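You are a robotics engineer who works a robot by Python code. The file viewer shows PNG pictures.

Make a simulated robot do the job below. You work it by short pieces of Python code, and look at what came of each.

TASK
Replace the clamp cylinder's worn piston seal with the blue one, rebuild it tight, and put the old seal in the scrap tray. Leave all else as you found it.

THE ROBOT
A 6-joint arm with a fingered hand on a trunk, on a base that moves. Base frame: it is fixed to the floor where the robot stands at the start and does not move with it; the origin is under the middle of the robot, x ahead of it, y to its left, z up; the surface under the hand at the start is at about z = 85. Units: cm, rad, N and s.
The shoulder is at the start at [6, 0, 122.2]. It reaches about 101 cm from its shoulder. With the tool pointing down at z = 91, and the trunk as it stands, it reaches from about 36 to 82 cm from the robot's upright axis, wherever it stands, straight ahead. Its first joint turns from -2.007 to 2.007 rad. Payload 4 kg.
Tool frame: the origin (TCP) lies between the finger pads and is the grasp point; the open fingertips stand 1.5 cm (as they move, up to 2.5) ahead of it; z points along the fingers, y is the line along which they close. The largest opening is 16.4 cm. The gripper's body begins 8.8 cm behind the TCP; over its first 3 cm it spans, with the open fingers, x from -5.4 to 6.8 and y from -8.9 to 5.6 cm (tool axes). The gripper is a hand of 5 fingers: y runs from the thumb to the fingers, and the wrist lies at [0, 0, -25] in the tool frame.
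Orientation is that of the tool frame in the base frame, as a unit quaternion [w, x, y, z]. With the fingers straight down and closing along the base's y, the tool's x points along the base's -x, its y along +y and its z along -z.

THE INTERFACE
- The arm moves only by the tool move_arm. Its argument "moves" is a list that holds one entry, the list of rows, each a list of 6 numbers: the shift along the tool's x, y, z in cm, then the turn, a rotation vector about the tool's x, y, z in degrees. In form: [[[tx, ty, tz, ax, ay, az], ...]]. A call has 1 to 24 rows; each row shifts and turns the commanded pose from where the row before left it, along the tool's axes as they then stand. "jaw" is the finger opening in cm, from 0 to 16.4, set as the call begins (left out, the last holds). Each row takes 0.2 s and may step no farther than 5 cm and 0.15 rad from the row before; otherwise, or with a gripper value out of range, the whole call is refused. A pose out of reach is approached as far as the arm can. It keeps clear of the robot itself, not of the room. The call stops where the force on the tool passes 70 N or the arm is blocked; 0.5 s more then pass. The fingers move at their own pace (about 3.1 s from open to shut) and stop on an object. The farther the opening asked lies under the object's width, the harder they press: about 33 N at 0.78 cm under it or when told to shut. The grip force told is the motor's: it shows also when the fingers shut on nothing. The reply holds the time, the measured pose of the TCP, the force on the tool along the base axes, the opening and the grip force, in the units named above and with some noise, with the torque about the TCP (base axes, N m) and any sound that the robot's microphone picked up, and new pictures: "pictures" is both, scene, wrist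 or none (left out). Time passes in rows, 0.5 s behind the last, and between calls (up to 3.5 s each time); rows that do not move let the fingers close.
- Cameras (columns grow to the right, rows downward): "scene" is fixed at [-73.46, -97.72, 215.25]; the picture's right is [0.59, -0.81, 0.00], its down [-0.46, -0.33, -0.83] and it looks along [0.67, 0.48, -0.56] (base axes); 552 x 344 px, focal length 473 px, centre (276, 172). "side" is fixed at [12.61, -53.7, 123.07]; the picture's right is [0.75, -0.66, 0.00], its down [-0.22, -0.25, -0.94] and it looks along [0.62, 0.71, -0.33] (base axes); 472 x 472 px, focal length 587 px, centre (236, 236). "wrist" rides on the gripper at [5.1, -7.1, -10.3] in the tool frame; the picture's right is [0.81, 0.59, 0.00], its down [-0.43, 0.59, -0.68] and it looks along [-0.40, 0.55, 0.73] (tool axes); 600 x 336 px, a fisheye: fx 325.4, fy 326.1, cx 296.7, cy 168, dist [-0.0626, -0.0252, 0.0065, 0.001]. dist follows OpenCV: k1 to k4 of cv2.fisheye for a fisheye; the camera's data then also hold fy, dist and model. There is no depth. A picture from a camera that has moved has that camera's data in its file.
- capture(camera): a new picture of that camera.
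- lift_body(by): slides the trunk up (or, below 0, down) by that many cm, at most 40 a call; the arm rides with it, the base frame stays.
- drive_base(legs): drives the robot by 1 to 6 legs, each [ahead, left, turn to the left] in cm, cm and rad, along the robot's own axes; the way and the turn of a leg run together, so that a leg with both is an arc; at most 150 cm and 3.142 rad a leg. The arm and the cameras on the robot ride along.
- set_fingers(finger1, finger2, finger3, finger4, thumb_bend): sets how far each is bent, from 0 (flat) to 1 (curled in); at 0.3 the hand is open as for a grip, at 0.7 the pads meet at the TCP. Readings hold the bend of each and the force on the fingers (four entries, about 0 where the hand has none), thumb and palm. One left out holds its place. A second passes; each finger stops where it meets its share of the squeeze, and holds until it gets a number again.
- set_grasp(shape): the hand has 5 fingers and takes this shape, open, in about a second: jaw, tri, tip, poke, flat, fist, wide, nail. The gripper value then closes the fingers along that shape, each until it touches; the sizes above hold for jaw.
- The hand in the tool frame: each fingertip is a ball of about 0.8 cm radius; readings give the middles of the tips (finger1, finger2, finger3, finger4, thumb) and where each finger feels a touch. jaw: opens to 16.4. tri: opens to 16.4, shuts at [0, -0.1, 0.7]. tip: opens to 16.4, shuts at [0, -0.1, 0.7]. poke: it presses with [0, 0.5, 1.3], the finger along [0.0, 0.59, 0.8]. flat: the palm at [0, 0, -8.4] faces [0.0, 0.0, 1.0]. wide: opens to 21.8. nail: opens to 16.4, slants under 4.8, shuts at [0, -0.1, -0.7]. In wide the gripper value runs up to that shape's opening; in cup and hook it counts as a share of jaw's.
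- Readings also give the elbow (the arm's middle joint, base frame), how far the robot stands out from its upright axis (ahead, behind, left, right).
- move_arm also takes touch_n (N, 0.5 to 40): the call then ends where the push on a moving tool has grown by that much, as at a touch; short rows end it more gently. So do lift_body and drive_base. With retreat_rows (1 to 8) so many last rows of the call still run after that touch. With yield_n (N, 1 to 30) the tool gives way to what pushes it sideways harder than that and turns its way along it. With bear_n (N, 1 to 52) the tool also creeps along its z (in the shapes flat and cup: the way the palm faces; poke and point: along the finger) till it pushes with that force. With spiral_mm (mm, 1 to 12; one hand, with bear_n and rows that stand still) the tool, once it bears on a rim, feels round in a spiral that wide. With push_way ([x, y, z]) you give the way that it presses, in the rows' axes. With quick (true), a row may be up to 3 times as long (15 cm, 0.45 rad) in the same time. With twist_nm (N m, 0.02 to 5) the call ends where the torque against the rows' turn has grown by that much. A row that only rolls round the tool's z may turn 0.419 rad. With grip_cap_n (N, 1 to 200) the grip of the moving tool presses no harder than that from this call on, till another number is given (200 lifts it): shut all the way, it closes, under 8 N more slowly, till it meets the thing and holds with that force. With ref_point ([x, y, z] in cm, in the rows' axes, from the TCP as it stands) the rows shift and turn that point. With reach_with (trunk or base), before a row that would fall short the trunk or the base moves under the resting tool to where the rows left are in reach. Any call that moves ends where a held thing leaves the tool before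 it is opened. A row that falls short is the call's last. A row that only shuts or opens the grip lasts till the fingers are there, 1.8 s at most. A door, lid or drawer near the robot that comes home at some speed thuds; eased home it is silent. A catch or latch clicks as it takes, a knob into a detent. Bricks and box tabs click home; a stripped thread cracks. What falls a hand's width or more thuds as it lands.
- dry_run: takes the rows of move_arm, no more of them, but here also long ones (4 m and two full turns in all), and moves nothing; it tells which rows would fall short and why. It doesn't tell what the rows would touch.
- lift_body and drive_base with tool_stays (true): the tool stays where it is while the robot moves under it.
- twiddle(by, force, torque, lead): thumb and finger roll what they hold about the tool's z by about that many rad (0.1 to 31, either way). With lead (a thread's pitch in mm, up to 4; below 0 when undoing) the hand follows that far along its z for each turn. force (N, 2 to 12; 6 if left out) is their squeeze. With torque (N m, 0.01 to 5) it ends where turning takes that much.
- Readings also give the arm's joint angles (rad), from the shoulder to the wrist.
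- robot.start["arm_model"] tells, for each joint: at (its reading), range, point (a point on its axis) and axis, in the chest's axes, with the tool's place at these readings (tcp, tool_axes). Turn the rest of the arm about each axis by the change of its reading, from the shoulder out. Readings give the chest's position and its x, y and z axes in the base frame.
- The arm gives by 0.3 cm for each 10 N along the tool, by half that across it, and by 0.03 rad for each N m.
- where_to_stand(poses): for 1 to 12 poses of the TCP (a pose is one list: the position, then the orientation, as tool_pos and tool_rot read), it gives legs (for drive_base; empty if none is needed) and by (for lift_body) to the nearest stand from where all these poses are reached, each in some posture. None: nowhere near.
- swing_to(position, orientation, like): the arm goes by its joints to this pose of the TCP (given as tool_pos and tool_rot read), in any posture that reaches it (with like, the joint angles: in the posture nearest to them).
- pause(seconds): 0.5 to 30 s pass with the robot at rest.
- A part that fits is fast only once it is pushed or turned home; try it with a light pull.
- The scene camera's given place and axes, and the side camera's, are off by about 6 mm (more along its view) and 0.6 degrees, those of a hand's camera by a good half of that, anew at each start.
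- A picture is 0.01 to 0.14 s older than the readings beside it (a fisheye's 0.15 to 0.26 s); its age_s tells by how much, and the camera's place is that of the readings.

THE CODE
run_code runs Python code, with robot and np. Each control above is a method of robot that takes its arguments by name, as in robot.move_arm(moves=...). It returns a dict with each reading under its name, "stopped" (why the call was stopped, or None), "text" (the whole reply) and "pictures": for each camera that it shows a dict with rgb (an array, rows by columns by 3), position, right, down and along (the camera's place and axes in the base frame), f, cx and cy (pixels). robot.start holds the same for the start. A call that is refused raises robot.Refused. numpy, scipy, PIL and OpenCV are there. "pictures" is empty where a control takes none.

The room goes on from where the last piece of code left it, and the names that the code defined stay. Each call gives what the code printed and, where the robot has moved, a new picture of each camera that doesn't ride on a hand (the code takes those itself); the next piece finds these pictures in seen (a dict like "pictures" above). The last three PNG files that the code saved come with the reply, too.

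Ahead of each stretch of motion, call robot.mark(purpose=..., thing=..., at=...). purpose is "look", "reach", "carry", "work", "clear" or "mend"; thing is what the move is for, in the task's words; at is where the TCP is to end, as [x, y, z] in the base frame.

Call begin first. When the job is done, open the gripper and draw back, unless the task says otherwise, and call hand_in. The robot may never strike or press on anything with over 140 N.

Request:
begin()

```text
The code runs in /workdir/runs/start0.
time_s: 0.0
tool_pos: [49.81, 17.14, 109.85]
tool_rot: [-0.001, 0.0, 1.0, -0.001]
force: [-0.7, 0.0, 0.3]
moment: [-0.04, 0.0, 0.02]
grip_width: 16.43
grasp_force: 0.1
shape: jaw
bend: [0.3, 0.3, 0.3, 0.3, 0.3]
finger forces: [0.0, 0.0, 0.1, 0.0, 0.0, 0.0]
fingertips: [[8.49, -2.78, 0.65], [5.26, 7.26, 0.7], [-5.31, 7.42, 0.69], [-8.47, -2.79, 0.7], [0.01, -9.09, 0.77]]
joint angles: [-0.368, 0.234, 0.0, 1.967, 0.0, 0.939, -1.203]
elbow: [17.13, 4.36, 155.59]
trunk travel left (down, up): [-75.0, 24.0]
robot x, y, heading: [0.28, -0.12, 0.001]
stands out: [59.6, 30.8, 30.8, 30.8]
chest position: [0.17, 0.15, 122.2]
chest axes: [[1.0, 0.0, -0.0011], [0.0, 1.0, -0.0014], [0.0011, 0.0014, 1.0]]
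at 0 s; pictures: scene, side
```

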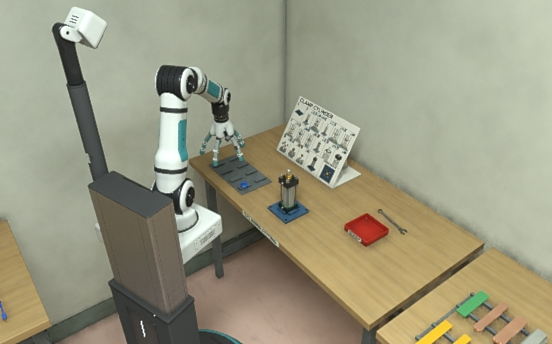

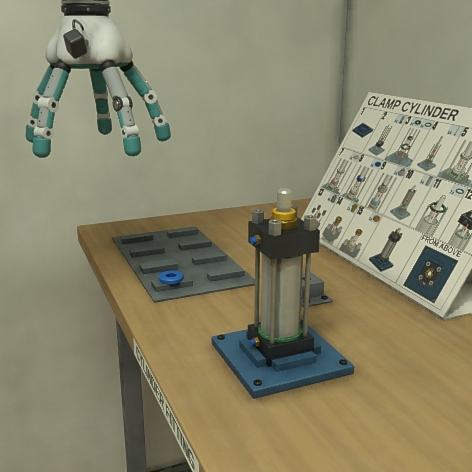

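```python
import numpy as np, cv2
from PIL import Image
print(robot.start.keys())
print(robot.start['arm_model'])
def save(p,name,scale=1,crop=None):
    a=p['rgb'] if isinstance(p,dict) else p
    if crop: a=a[crop[1]:crop[3],crop[0]:crop[2]]
    a=cv2.resize(a,None,fx=scale,fy=scale,interpolation=cv2.INTER_CUBIC)
    Image.fromarray(a).save(name)
r=robot.capture(camera='side'); print(r.keys()); ps=r['pictures']['side']
print({k:v for k,v in ps.items() if k!='rgb'})
r=robot.capture(camera='wrist'); pw=r['pictures']['wrist']
print({k:v for k,v in pw.items() if k!='rgb'})
r=robot.capture(camera='scene'); pc=r['pictures']['scene']
print({k:v for k,v in pc.items() if k!='rgb'})
save(ps,'a.png',5,(290,80,472,330))
save(ps,'b.png',4,(190,170,370,410))
save(pw,'c.png',2)
```

```text
dict_keys(['stopped', 'text', 'time_s', 'tool_pos', 'tool_rot', 'force', 'moment', 'grip_width', 'grasp_force', 'shape', 'bend', 'finger forces', 'fingertips', 'joint angles', 'elbow', 'trunk travel left (down, up)', 'robot x, y, heading', 'stands out', 'chest position', 'chest axes', 'pictures', 'arm_model'])
{'at': [-0.36774, 0.2344, 0.0, 1.96751, 0.00035, 0.93951, -1.20323], 'range': [[-1.95477, 1.95477], [-0.31416, 2.70526], [0.0, 0.0], [0.03491, 2.56563], [-2.86234, 2.86234], [-1.41372, 1.41372], [-3.00197, 3.00197]], 'point': [[5.88, -0.16, -9.96], [5.87, -0.17, 0.04], [8.15, 0.7, 10.34], [17.01, 4.09, 33.46], [28.91, 8.68, 29.0], [49.63, 16.68, 12.81], [49.64, 16.69, 5.81]], 'axis': [[0.0011, 0.0014, -1.0], [-0.3596, 0.9331, 0.0009], [0.0, 0.0, 0.0], [-0.3596, 0.9331, 0.0009], [0.754, 0.2911, -0.5888], [-0.3594, 0.9332, 0.0012], [0.0013, 0.0018, -1.0]], 'slides': [False, False, False, False, False, False, False], 'tcp': [49.66, 16.73, -12.19], 'tool_axes': [[-1.0, 0.0, -0.0013], [-0.0001, 1.0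, 0.0018], [0.0013, 0.0018, -1.0]]}
dict_keys(['stopped', 'text', 'taken', 'pictures'])
{'position': array([ 12.61, -53.7 , 123.07]), 'right': array([ 0.7532, -0.6578,  0.    ]), 'down': array([-0.2164, -0.2478, -0.9443]), 'along': array([ 0.6212,  0.7113, -0.329 ]), 'f': 587.3, 'cx': 236.0, 'cy': 236.0, 'age_s': 0.102}
{'position': array([ 44.83,   9.86, 120.13]), 'right': array([-8.089e-01,  5.879e-01,  3.000e-04]), 'down': array([0.4336, 0.5962, 0.6757]), 'along': array([ 0.3971,  0.5467, -0.7372]), 'f': 325.4, 'cx': 296.7, 'cy': 168.0, 'fy': 326.1, 'dist': array([-0.0626, -0.0252,  0.0065,  0.001 ]), 'model': 'fisheye', 'age_s': 0.205}
{'position': array([-73.46, -97.72, 215.25]), 'right': array([ 0.5853, -0.8108,  0.    ]), 'down': array([-0.4577, -0.3305, -0.8254]), 'along': array([ 0.6692,  0.4831, -0.5645]), 'f': 472.6, 'cx': 276.0, 'cy': 172.0, 'age_s': 0.091}
at 0 s; pictures: a.png, b.png, c.png
```

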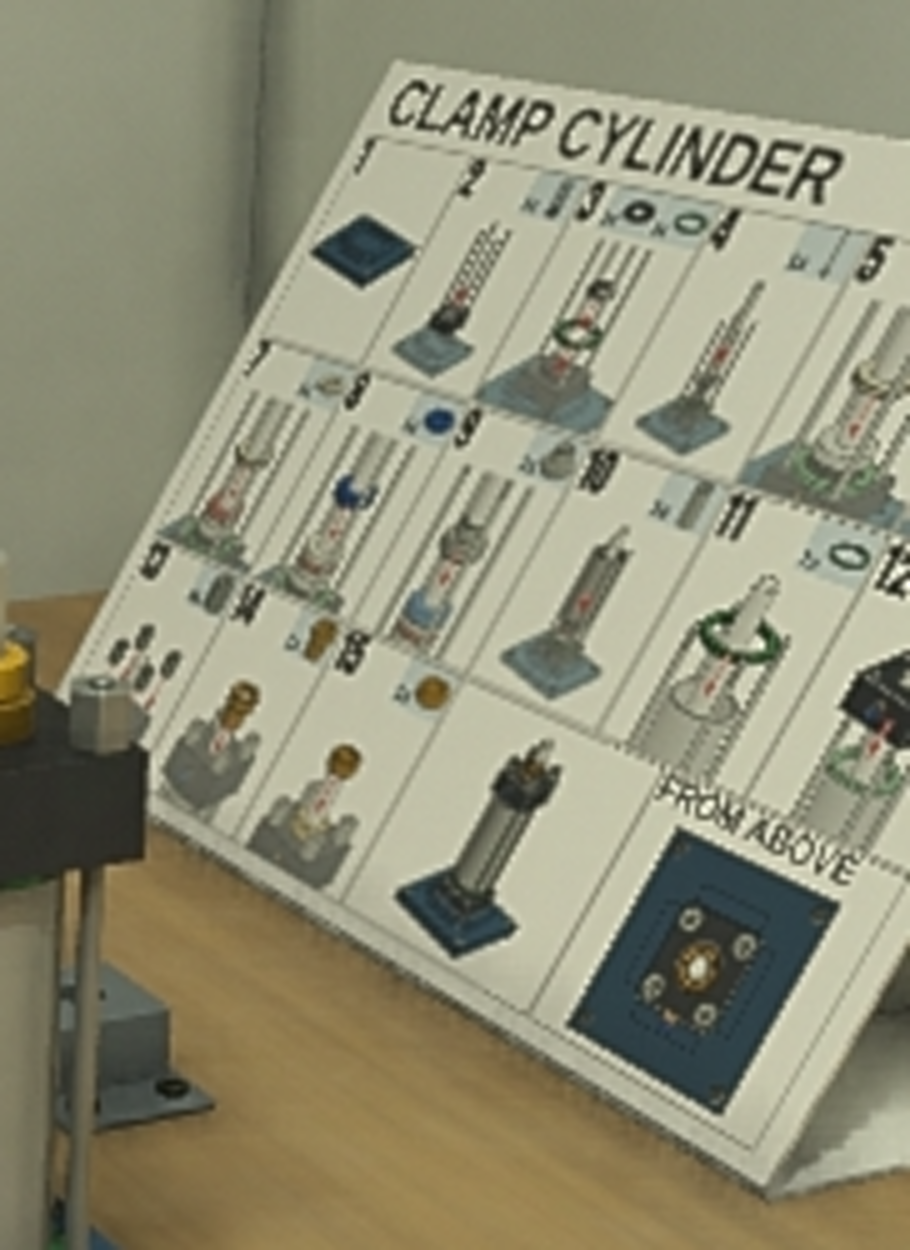

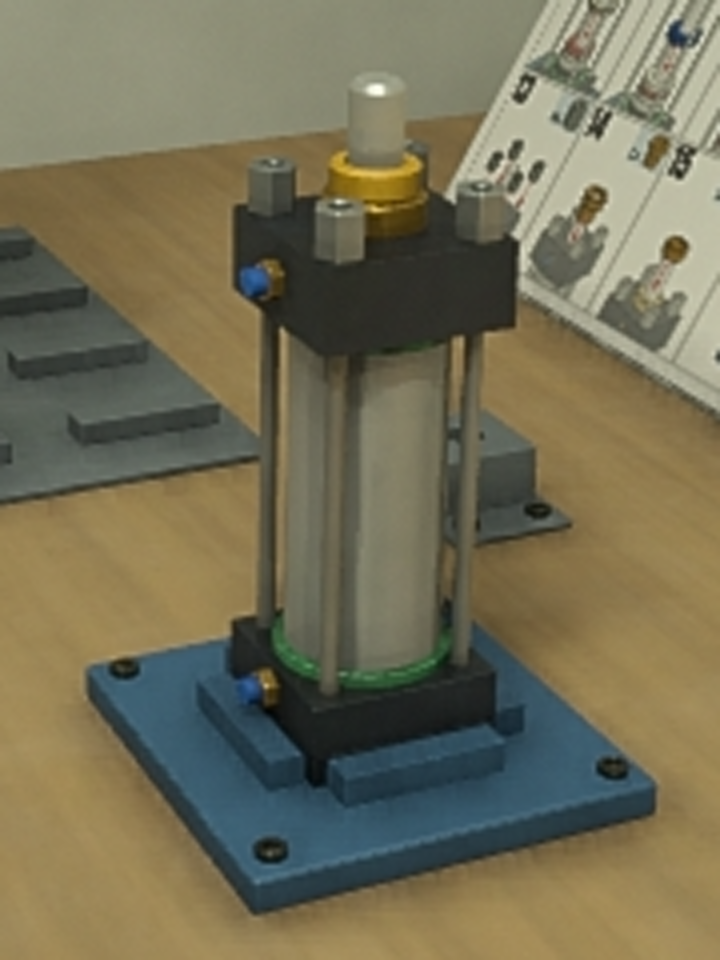

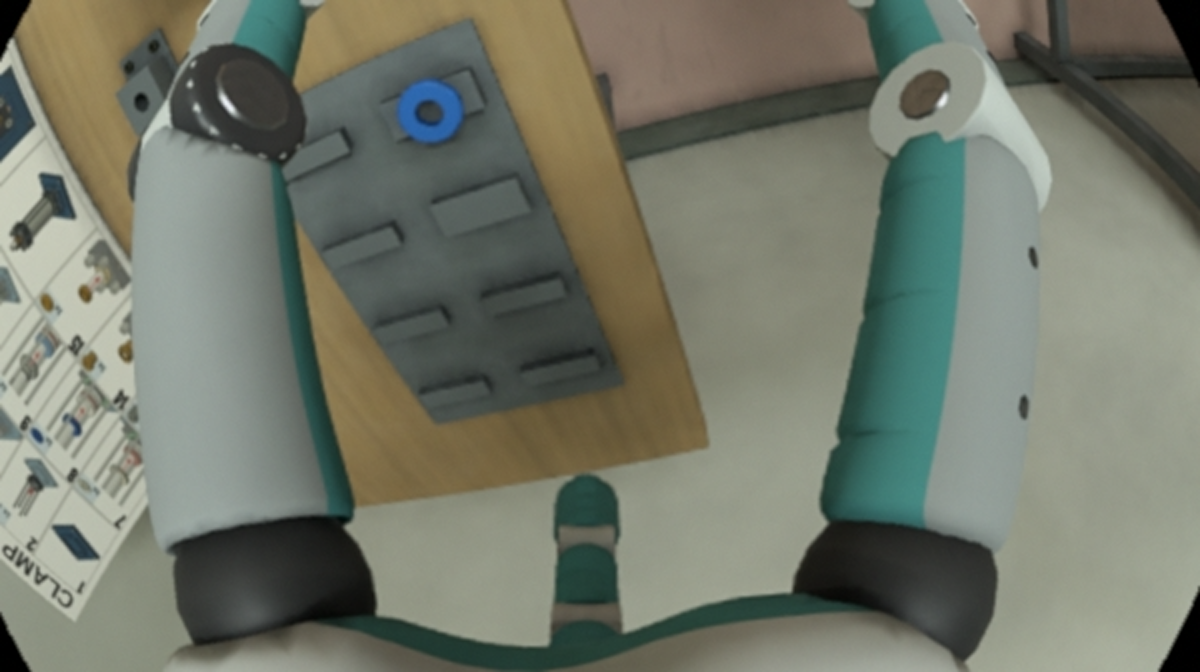

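```python
def avg(cam,n=8):
    acc=None
    for i in range(n):
        p=robot.capture(camera=cam)['pictures'][cam]
        a=p['rgb'].astype(np.float32); acc=a if acc is None else acc+a
    p=dict(p); p['rgb']=np.clip(acc/n,0,255).astype(np.uint8); p['f32']=acc/n
    return p
S0=avg('side',16); C0=avg('scene',16); W0=avg('wrist',8)
save(C0,'a.png',5,(180,80,430,270))
save(S0,'b.png',3)
save(S0,'c.png',7,(320,90,472,290))
```

```text
at 0 s; pictures: a.png, b.png, c.png
```

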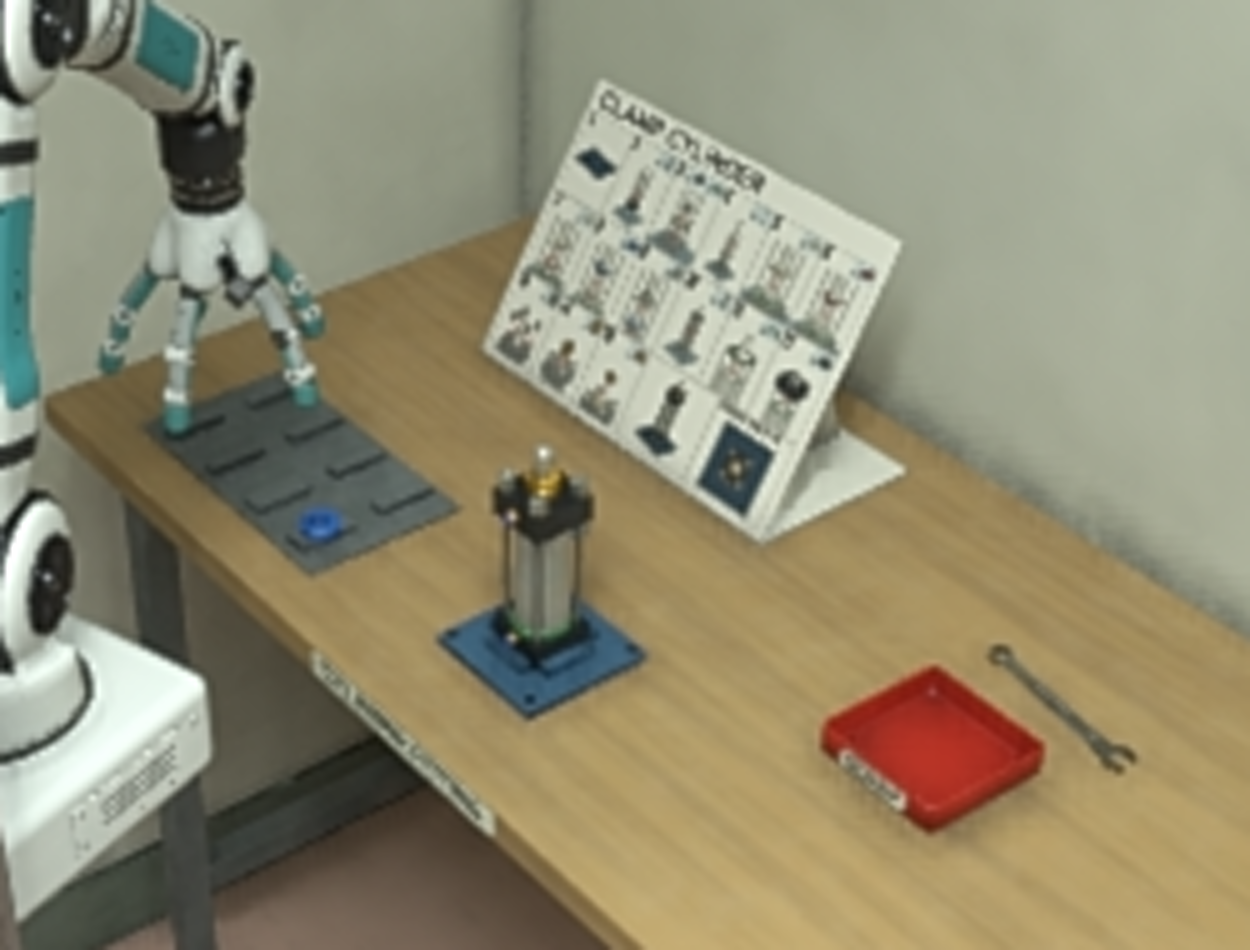

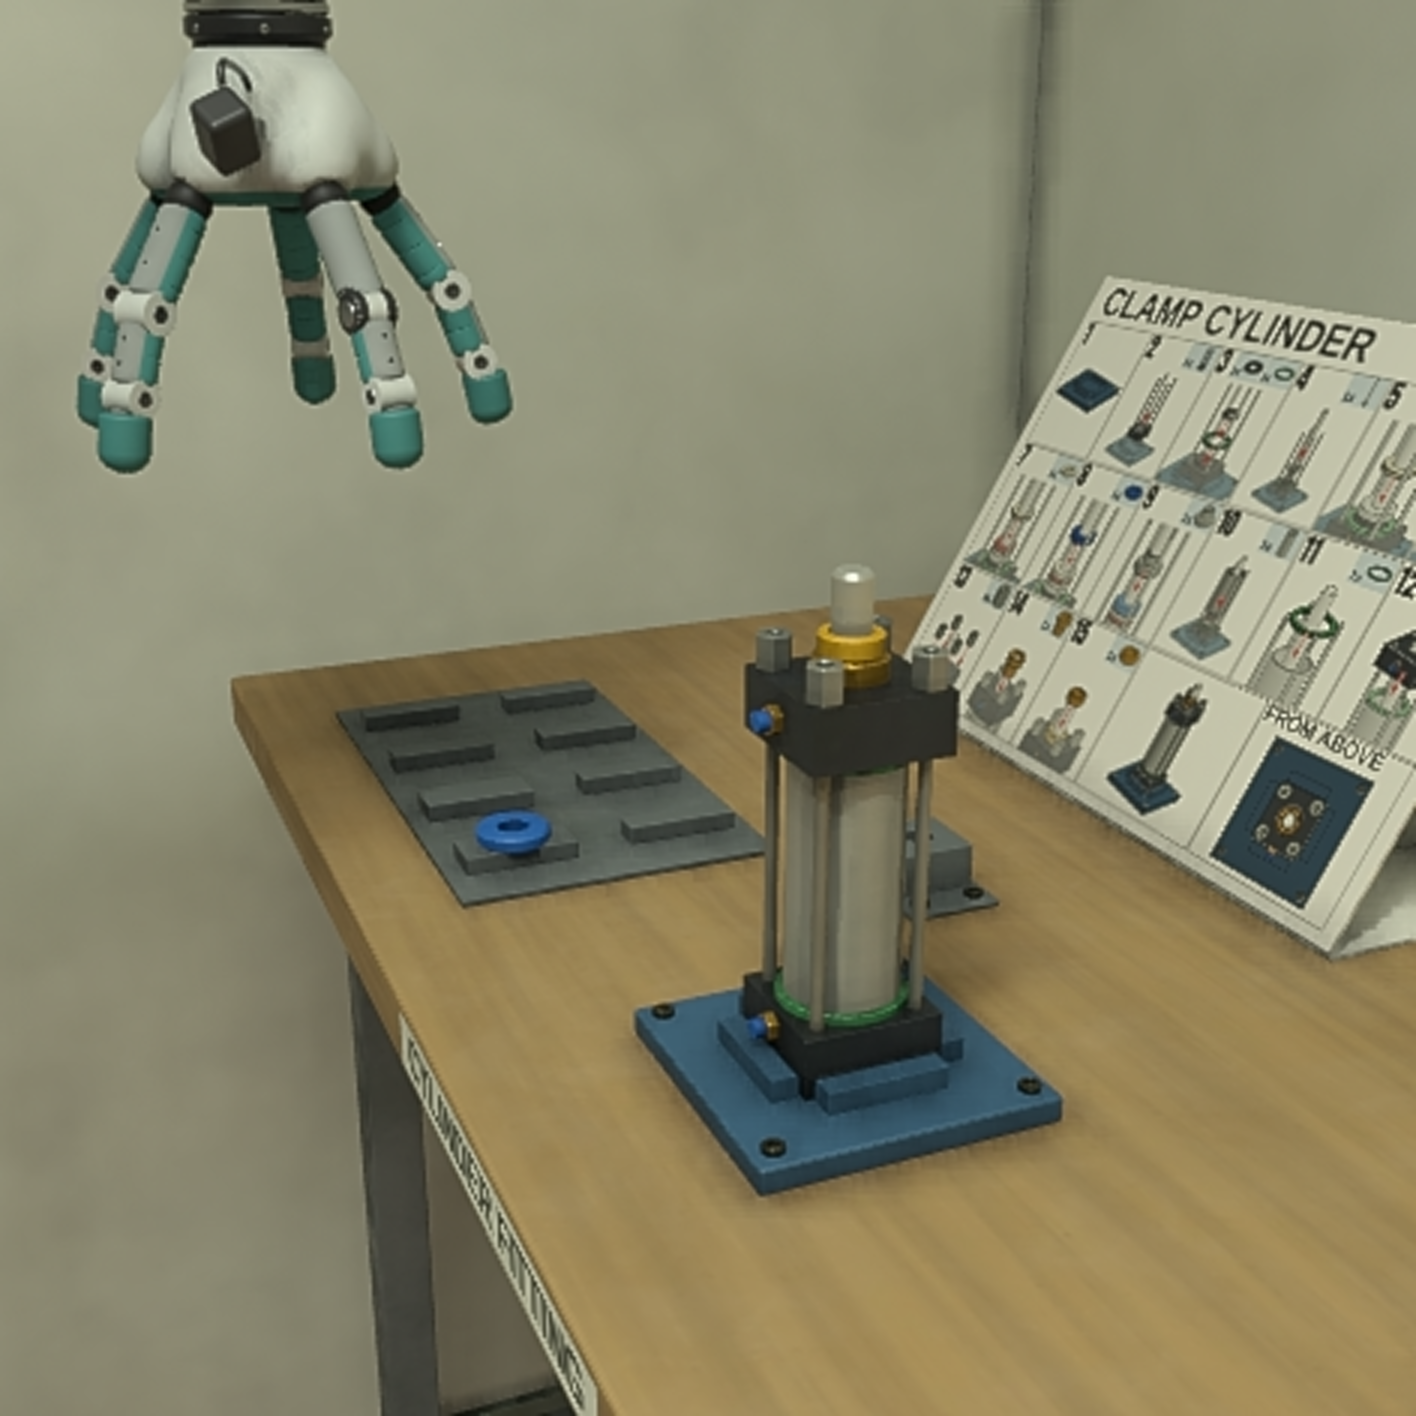

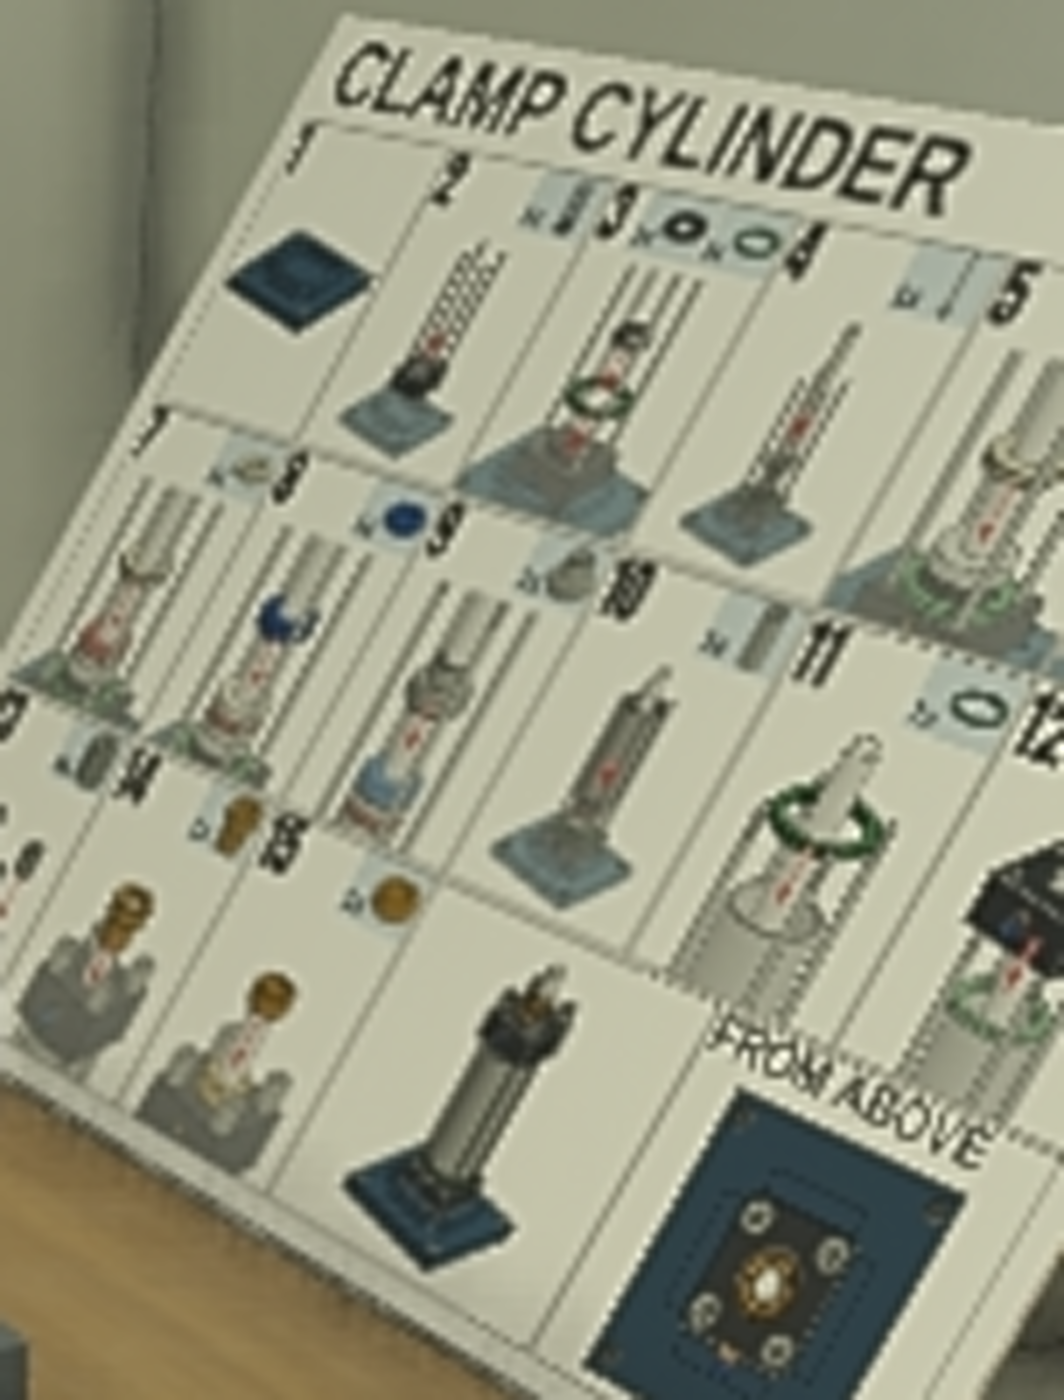

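```python
from scipy.spatial.transform import Rotation as Rot
from scipy.optimize import least_squares
def camR(c): return np.array([c['right'],c['down'],c['along']],float)
def proj(c,P):
    P=np.atleast_2d(np.array(P,float)); q=(P-np.array(c['position']))@camR(c).T
    if c.get('model')=='fisheye':
        r=np.hypot(q[:,0],q[:,1]); th=np.arctan2(r,q[:,2]); k=c['dist']
        td=th*(1+k[0]*th**2+k[1]*th**4+k[2]*th**6+k[3]*th**8); s=td/np.maximum(r,1e-9)
        return np.c_[c['cx']+c['f']*q[:,0]*s,c['cy']+c['fy']*q[:,1]*s]
    return np.c_[c['cx']+c['f']*q[:,0]/q[:,2],c['cy']+c['f']*q[:,1]/q[:,2]]
def ray(c,uv):
    x=(uv[0]-c['cx'])/c['f']; y=(uv[1]-c['cy'])/c.get('fy',c['f'])
    if c.get('model')=='fisheye':
        td=np.hypot(x,y); k=c['dist']; th=td
        for i in range(30): th=td/(1+k[0]*th**2+k[1]*th**4+k[2]*th**6+k[3]*th**8)
        d=np.array([np.sin(th)*x/max(td,1e-9),np.sin(th)*y/max(td,1e-9),np.cos(th)])
    else: d=np.array([x,y,1.]); d/=np.linalg.norm(d)
    return camR(c).T@d
def onz(c,uv,z):
    d=ray(c,uv); o=np.array(c['position']); return o+d*(z-o[2])/d[2]
def tri(obs):
    A=np.zeros((3,3)); b=np.zeros(3)
    for c,uv in obs:
        d=ray(c,uv); M=np.eye(3)-np.outer(d,d); A+=M; b+=M@np.array(c['position'])
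    P=np.linalg.solve(A,b); return P,[np.round(proj(c,P)[0]-uv,1) for c,uv in obs]
np.set_printoptions(precision=2,suppress=True,linewidth=160)
sc=lambda x,y:np.array([180+x/5,80+y/5]); sd=lambda x,y:np.array([x/3,y/3])
for n,a,b in [('plate L',sc(438,638),sd(636,1011)),('plate F',sc(530,709),sd(763,1172)),('plate R',sc(648,651),sd(1061,1097)),('rod top',sc(545,452),sd(853,572)),('seal',sc(320,521),sd(513,826)),('mat FL',sc(312,574),sd(466,905)),('mat BL',sc(146,430),sd(336,714)),('chart TL',sc(601,79),sd(1108,277)),('chart BR',sc(763,542),sd(1333,957)),('table corner',sc(47,402),sd(233,680))]:
    print(n,*tri([(C0,a),(S0,b)]))
print('tray',[onz(C0,sc(*p),87.5) for p in [(824,722),(932,668),(1043,743),(932,807)]])
print('spanner',onz(C0,sc(1000,655),85.3),onz(C0,sc(1120,758),85.3))
print('seal w',*tri([(W0,np.array([430,110])/2),(S0,sd(513,826))]))
print('stand hole',onz(W0,np.array([141,102])/2,88))
save(S0,'a.png',12,(235,180,330,270))
save(S0,'b.png',9,(205,265,360,400))
save(W0,'c.png',5,(40,0,330,220))
```

```text
plate L [55.56  0.08 85.32] [array([-0.2,  0.6]), array([ 1. , -2.1])]
plate F [ 52.4  -11.79  84.87] [array([-0.5,  1.4]), array([ 2.6, -5.2])]
plate R [ 67.86 -13.9   82.45] [array([-0.4,  0.6]), array([ 1.6, -1.9])]
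rod top [ 60.32  -7.68 105.71] [array([-0.1,  0.2]), array([ 0.5, -0.7])]
seal [62.14 18.67 86.29] [array([-0.3,  0.5]), array([ 0.9, -1.5])]
mat FL [57.09 15.65 84.42] [array([-0.3,  0.8]), array([ 1.3, -2.2])]
mat BL [65.45 43.49 85.16] [array([-0. ,  0.2]), array([ 0.2, -0.6])]
chart TL [113.14  21.07 111.33] [array([ 1.1, -0.1]), array([-2.9,  0.2])]
chart BR [ 89.14 -13.86  81.88] [array([0.6, 0.3]), array([-1.9, -1.2])]
table corner [64.31 55.94 84.51] [array([ 0.1, -0.1]), array([-0.4,  0. ])]
tray [array([ 63.57, -33.76,  87.5 ]), array([ 75.08, -37.79,  87.5 ]), array([ 71.72, -49.51,  87.5 ]), array([ 59.55, -45.65,  87.5 ])]
spanner [ 82.7  -40.74  85.3 ] [ 76.2  -54.61  85.3 ]
seal w [59.62 15.21 87.84] [array([0.2, 0. ]), array([ 0.1, -0. ])]
stand hole [73.58  0.42 88.  ]
at 0 s; pictures: a.png, b.png, c.png
```

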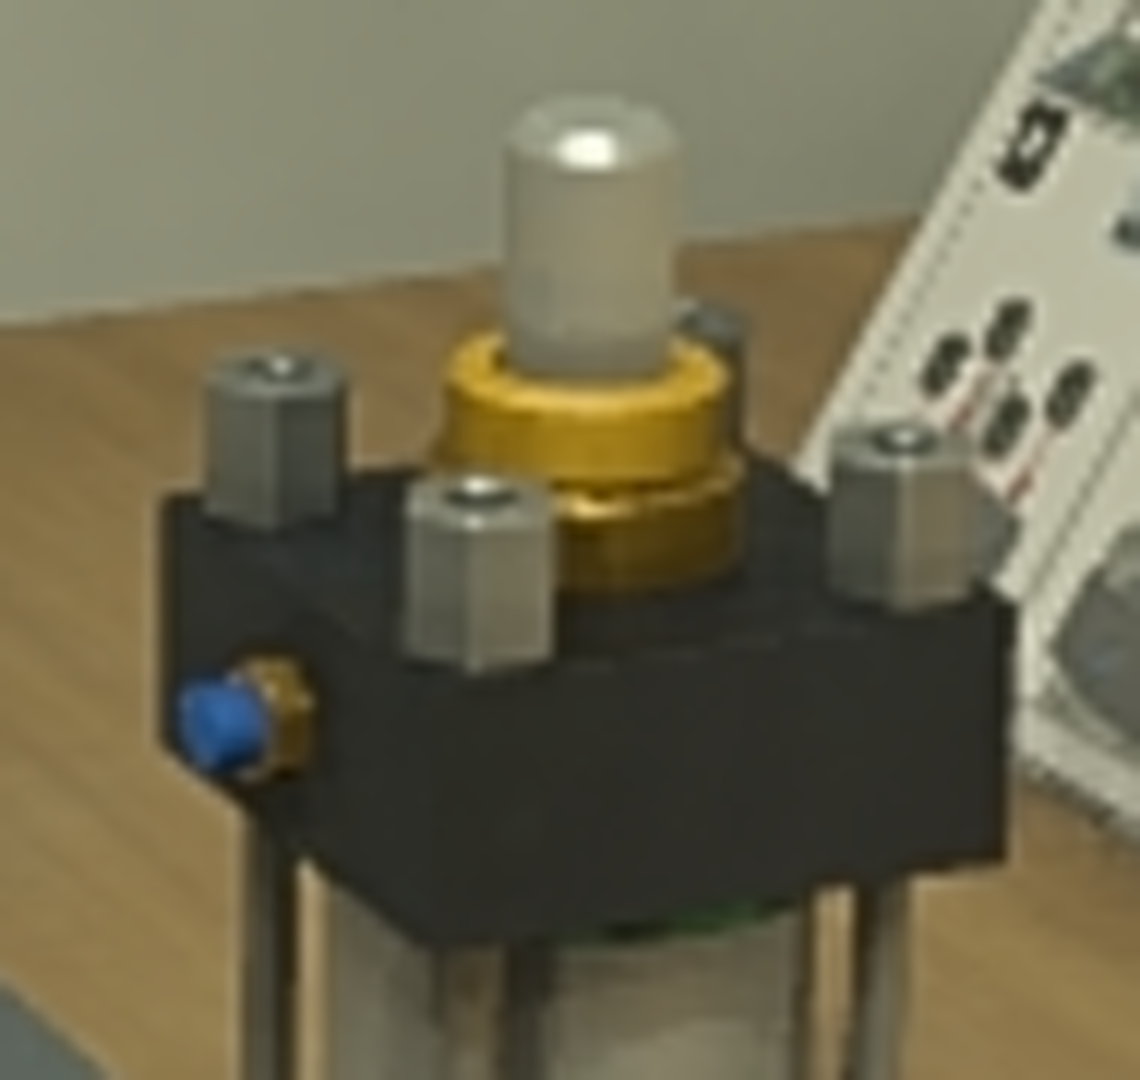

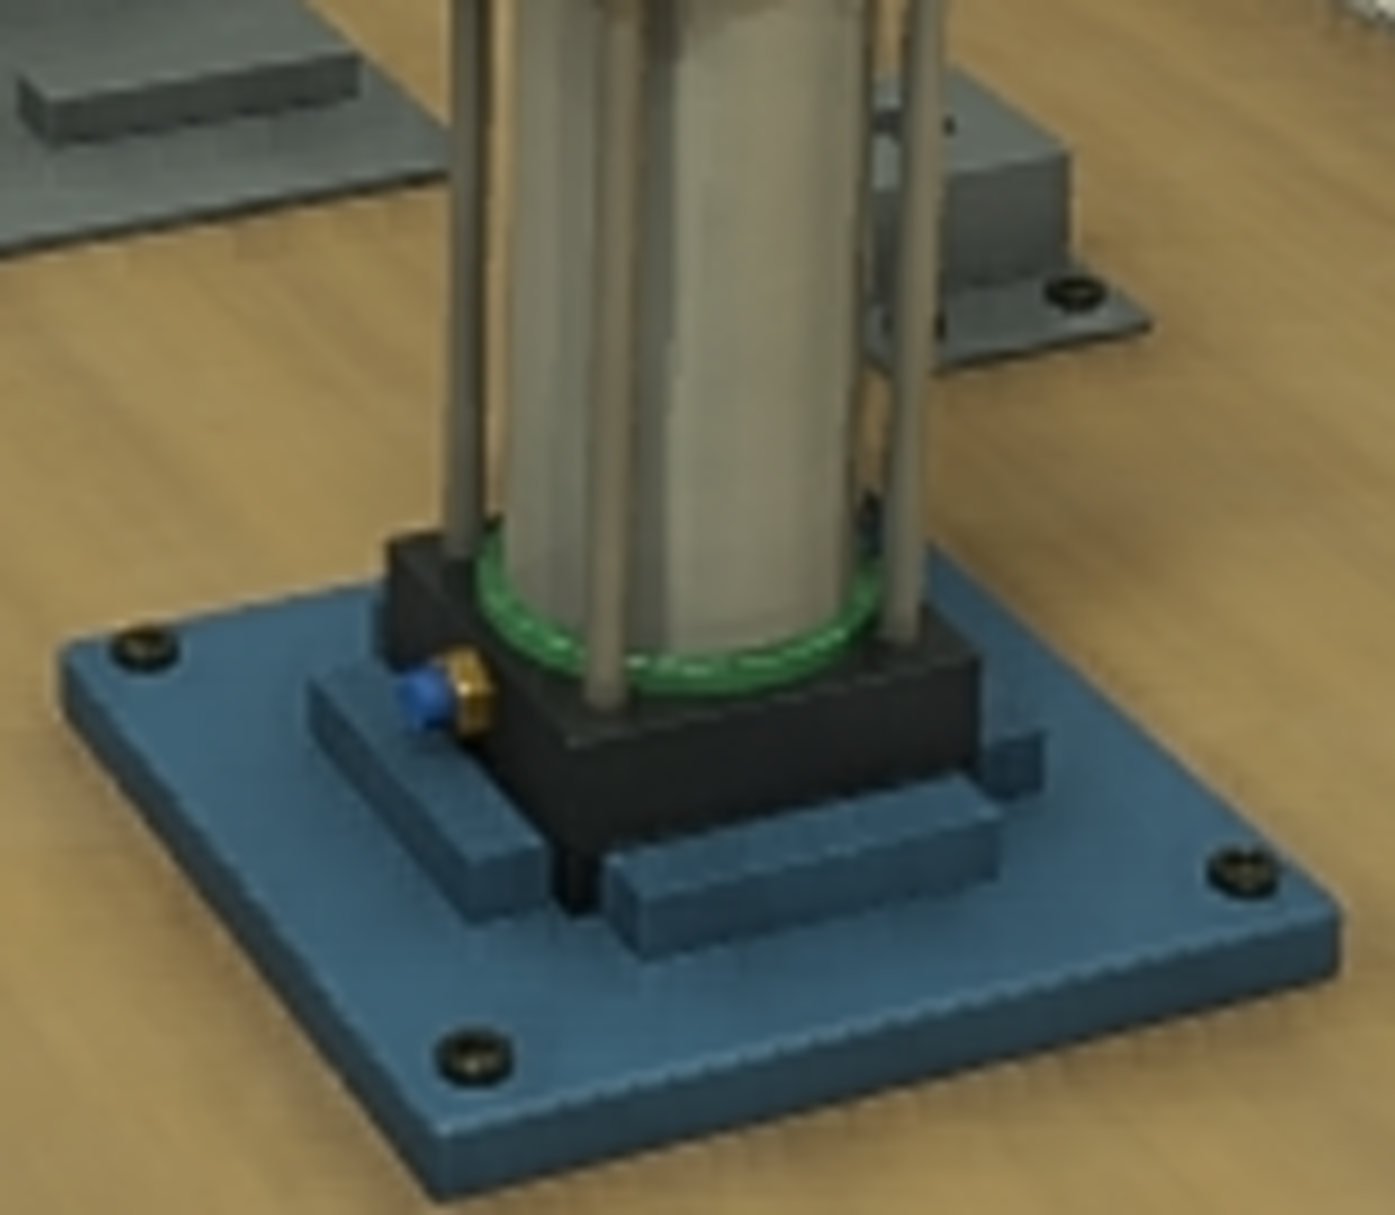

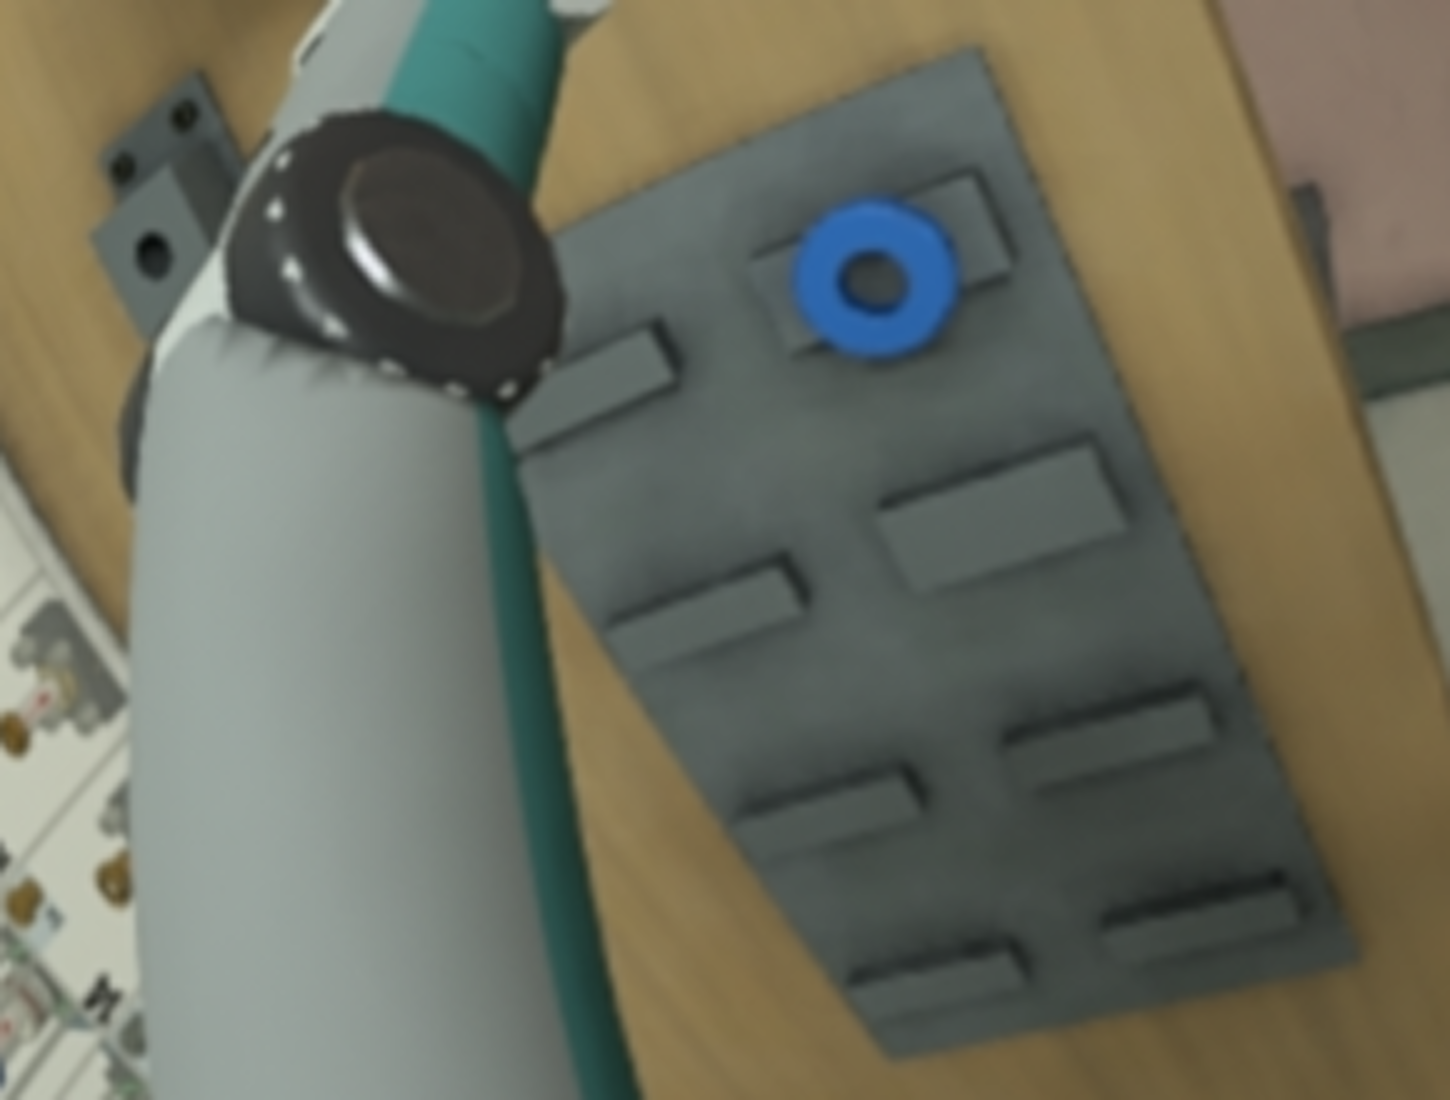

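```python
def q2R(q): return Rot.from_quat([q[1],q[2],q[3],q[0]]).as_matrix()
def R2q(R):
    q=Rot.from_matrix(R).as_quat(); return [q[3],q[0],q[1],q[2]]
st=robot.start; R0=q2R(st['tool_rot']); P0=np.array(st['tool_pos'])
tips=np.array(st['fingertips'])@R0.T+P0
print(tips, proj(S0,tips)*3, (proj(C0,tips)-[180,80])*5)
sb=lambda x,y:np.array([205+x/9,265+y/9]); sa=lambda x,y:np.array([235+x/12,180+y/12])
for n,u in [('F bot',sb(440,1203)),('R bot',sb(1340,972)),('L bot',sb(62,712)),('matFL',sd(466,907)),('matBL',sd(336,716)),('matBR',sd(586,682)),('stand R',sb(1152,327))]:
    print(n,onz(S0,u,85))
sw=lambda x,y:np.array([40+x/5,y/5])
for n,u in [('matFL',sw(978,46)),('matBL',sw(1362,960)),('matBR',sw(890,1058)),('stand c1',sw(197,70)),('stand c2',sw(97,157))]: print(n,onz(W0,u,85.2))
print(tri([(W0,sw(978,46)),(S0,sd(466,904))]),tri([(W0,sw(1362,960)),(S0,sd(336,714))]),tri([(W0,sw(890,1058)),(S0,sd(586,682))]),tri([(W0,sw(97,157)),(S0,sb(1152,323))]))
```

```text
[[ 41.32  14.36 109.22]
 [ 44.55  24.4  109.15]
 [ 55.12  24.56 109.13]
 [ 58.28  14.35 109.14]
 [ 49.8    8.05 109.1 ]] [[132.01 459.11]
 [106.17 419.04]
 [312.32 394.23]
 [483.53 413.69]
 [397.84 458.17]] [[186.58 434.47]
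 [122.4  378.86]
 [204.69 325.43]
 [319.21 346.04]
 [313.75 414.16]]
F bot [ 50.27 -13.56  85.  ]
R bot [ 62.65 -17.56  85.  ]
L bot [54.28 -1.26 85.  ]
matFL [55.72 13.91 85.  ]
matBL [65.29 43.28 85.  ]
matBR [81.75 38.19 85.  ]
stand R [75.89 -3.26 85.  ]
matFL [55.23 12.83 85.2 ]
matBL [64.65 41.33 85.2 ]
matBR [80.56 36.01 85.2 ]
stand c1 [70.53 -2.6  85.2 ]
stand c2 [75.13 -4.14 85.2 ]
(array([55.05, 12.8 , 85.77]), [array([0.2, 0. ]), array([ 0.2, -0. ])]) (array([63.97, 40.53, 86.18]), [array([ 1., -0.]), array([ 0.8, -0. ])]) (array([79.61, 35.33, 86.15]), [array([0. , 0.2]), array([0. , 0.1])]) (array([74.87, -4.01, 85.6 ]), [array([-0.4,  0.3]), array([-0.3,  0.4])])
at 0 s; pictures: none, as the robot has not moved
```

```python
ps=[robot.capture(camera='wrist') for i in range(10)]
print(ps[0]['text'],ps[0]['taken'])
print(np.array([np.r_[p['pictures']['wrist']['position'],100*p['pictures']['wrist']['along']] for p in ps]))
# rectify chart from side picture
src=np.float32([[320+321/7,90+119/7],[320+979/7,90+255/7],[320+535/7,90+1345/7],[320+(-97)/7,90+1000/7]])
dst=np.float32([[50,100],[50+4*300,100],[50+4*300+0,100+3*400],[50,100+3*400]])
# use 2nd-row corner points for a better homography
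src=np.float32([[321,119],[979,255],[168,405],[805,617],[630,950],[440,875]])/7+[320,90]
dst=np.float32([[0,0],[4,0],[0,1],[4,1],[4,2],[3,2]])*[280,400]+[40,60]
Hm,_=cv2.findHomography(src-0.5,dst)
im=cv2.warpPerspective(S0['rgb'],Hm,(1700,1320),flags=cv2.INTER_LANCZOS4)
Image.fromarray(im).save('a.png')
print([m for m in dir(robot) if not m.startswith('_')])
```

```text
taken 
[[ 44.83   9.86 120.13  39.71  54.67 -73.72]
 [ 44.83   9.86 120.13  39.71  54.67 -73.72]
 [ 44.83   9.86 120.13  39.71  54.67 -73.72]
 [ 44.83   9.86 120.13  39.71  54.67 -73.72]
 [ 44.83   9.86 120.13  39.71  54.67 -73.72]
 [ 44.83   9.86 120.13  39.71  54.67 -73.72]
 [ 44.83   9.86 120.13  39.71  54.67 -73.72]
 [ 44.83   9.86 120.13  39.71  54.67 -73.72]
 [ 44.83   9.86 120.13  39.71  54.67 -73.72]
 [ 44.83   9.86 120.13  39.71  54.67 -73.72]]
['Refused', 'start']
at 0 s; pictures: a.png
```

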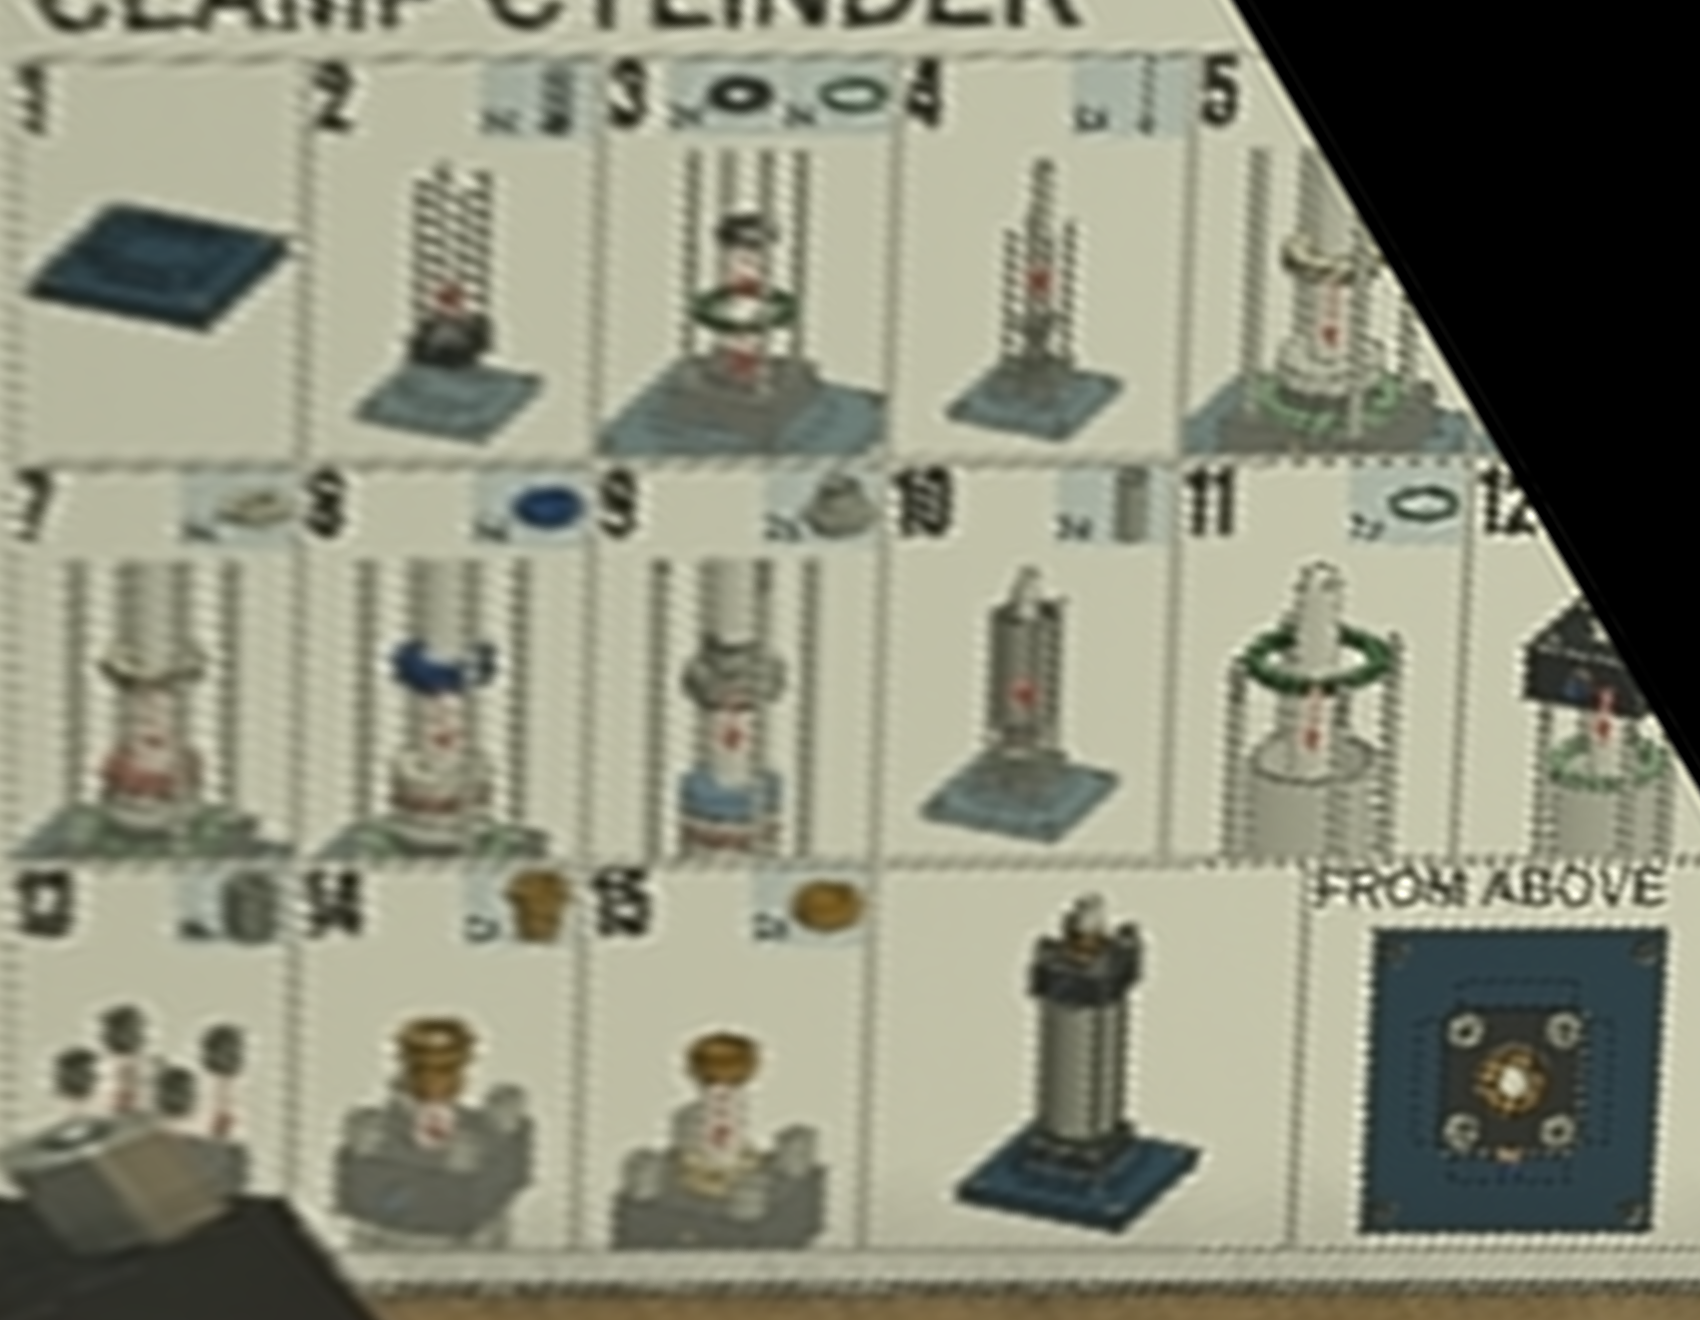

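```python
from scipy.spatial.transform import Slerp
RD=np.array([[-1,0,0],[0,1,0],[0,0,-1.]])
def Rz(d): return Rot.from_euler('z',d,degrees=True).as_matrix()
def Ryaw(d): return Rz(d)@RD
LOG=[]; last=dict(robot.start)
def show(r,tips=False):
    R=q2R(r['tool_rot']); M=R@RD.T
    print('t',r['time_s'],'P',np.array(r['tool_pos']),'rv',Rot.from_matrix(M).as_rotvec(degrees=True),'F',r['force'],'M',r['moment'],'w',r['grip_width'],'g',r['grasp_force'],'ff',r['finger forces'],'STOP:',r['stopped'])
    if tips: print('   tips',r['fingertips'],'bend',r['bend'],'j',r['joint angles'])
    known=set(robot.start.keys())
    ex={k:v for k,v in r.items() if k not in known}
    if ex: print('   extra',ex)
def rec(r,tips=False,quiet=False):
    global last
    last=r; LOG.append(r)
    if not quiet: show(r,tips)
    return r
def cur(): return np.array(last['tool_pos'],float),q2R(last['tool_rot'])
def rows_from(poses,P,R):
    rows=[]
    for Pn,Rn in poses:
        rows.append([float(x) for x in np.r_[R.T@(Pn-P),Rot.from_matrix(R.T@Rn).as_rotvec(degrees=True)]]); P,R=Pn,Rn
    return rows
def path(wps,P,R,step=3.5,ang=7.5,blend=2.0,n=None):
    # wps: list of (P,R or None); rounded corners, eased ends
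    pts=[np.array(P,float)]; Rs=[R]
    for p,r in wps: pts.append(np.array(p,float)); Rs.append(Rs[-1] if r is None else r)
    L=[max(np.linalg.norm(pts[i+1]-pts[i])/step,np.degrees(Rot.from_matrix(Rs[i].T@Rs[i+1]).magnitude())/ang,1e-6) for i in range(len(wps))]
    T=np.r_[0,np.cumsum(L)]; sl=Slerp(T,Rot.from_matrix(np.array(Rs))); pts=np.array(pts)
    lin=lambda t:np.array([np.interp(t,T,pts[:,k]) for k in range(3)])
    tot=T[-1]; N=n or int(np.ceil(tot))+(1 if tot>1.5 else 0)
    w=np.ones(N)
    if N>2: w[0]=w[-1]=0.5
    ts=np.cumsum(w)/w.sum()*tot; out=[]
    for t in ts:
        t=min(t,tot); b=min(blend/step,t,tot-t)
        p=np.mean([lin(t+s*b) for s in np.linspace(-1,1,9)],axis=0)
        out.append((p,sl(t).as_matrix()))
    return out
def go(wps,step=3.5,ang=7.5,blend=2.0,n=None,tips=False,hold=0,**kw):
    P,R=cur(); rows=rows_from(path(wps,P,R,step,ang,blend,n),P,R)+[[0.]*6]*hold
    while rows:
        r=rec(robot.move_arm(moves=[rows[:24]],**kw),tips); rows=rows[24:]
        if r['stopped']: break
    return r
def snap(name=None,n=4):
    d=dict(w=avg('wrist',n),s=avg('side',n),r=last); 
    if name: SN[name]=d
    return d
SN={'start':dict(w=W0,s=S0,r=dict(robot.start))}
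robot.mark(purpose='reach',thing='wiper ring on the clamp cylinder',at=[58,-10.2,111])
r=rec(robot.set_grasp(shape='tip'),True); print(r['text'])
go([((58.0,-10.2,111.5),Ryaw(-45))],jaw=6.0,tips=True)
d=snap('h1'); save(d['w'],'a.png',2.5); save(d['s'],'b.png',2.5)
```

```text
t 0.9 P [ 49.72  17.09 109.84] rv [-0.11  0.11  0.  ] F [-0.6, 0.4, -0.7] M [0.02, 0.02, 0.0] w 16.43 g 0.0 ff [0.0, 0.0, 0.0, 0.0, 0.0, 0.0] STOP: None
   tips [[10.92, -3.49, -0.74], [5.26, 7.26, 0.7], [-5.31, 7.42, 0.69], [-10.86, -3.53, -0.7], [0.01, -9.09, 0.77]] bend [0.08, 0.3, 0.3, 0.08, 0.3] j [-0.368, 0.234, 0.0, 1.969, 0.0, 0.941, -1.203]
time_s: 0.9
tool_pos: [49.72, 17.09, 109.84]
tool_rot: [-0.001, 0.0, 1.0, -0.001]
force: [-0.6, 0.4, -0.7]
moment: [0.02, 0.02, 0.0]
grip_width: 16.43
grasp_force: 0.0
shape: tip
bend: [0.08, 0.3, 0.3, 0.08, 0.3]
finger forces: [0.0, 0.0, 0.0, 0.0, 0.0, 0.0]
fingertips: [[10.92, -3.49, -0.74], [5.26, 7.26, 0.7], [-5.31, 7.42, 0.69], [-10.86, -3.53, -0.7], [0.01, -9.09, 0.77]]
joint angles: [-0.368, 0.234, 0.0, 1.969, 0.0, 0.941, -1.203]
elbow: [17.13, 4.36, 155.59]
trunk travel left (down, up): [-75.0, 24.0]
robot x, y, heading: [0.28, -0.12, 0.001]
stands out: [62.1, 30.8, 30.8, 30.8]
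chest position: [0.17, 0.15, 122.2]
chest axes: [[1.0, 0.0, -0.0011], [0.0, 1.0, -0.0014], [0.0011, 0.0014, 1.0]]
t 4.0 P [ 58.03 -10.21 111.62] rv [  0.24  -0.35 -44.92] F [1.2, -0.1, -0.6] M [-0.01, -0.02, -0.03] w 6.08 g 0.0 ff [0.0, 0.0, 0.0, 0.0, 0.0, 0.0] STOP: None
   tips [[11.37, -3.71, -1.08], [2.17, 2.98, 0.65], [-2.17, 3.02, 0.62], [-11.23, -3.7, -1.08], [-0.06, -3.89, 0.59]] bend [0.0, 0.56, 0.56, 0.0, 0.55] j [0.199, 0.358, 0.0, 1.747, 0.003, 1.031, -0.988]
   extra {"joints allow a turn about the tool's z of": [4.014, -1.92]}
at 4 s; pictures: scene, side, a.png, b.png
```

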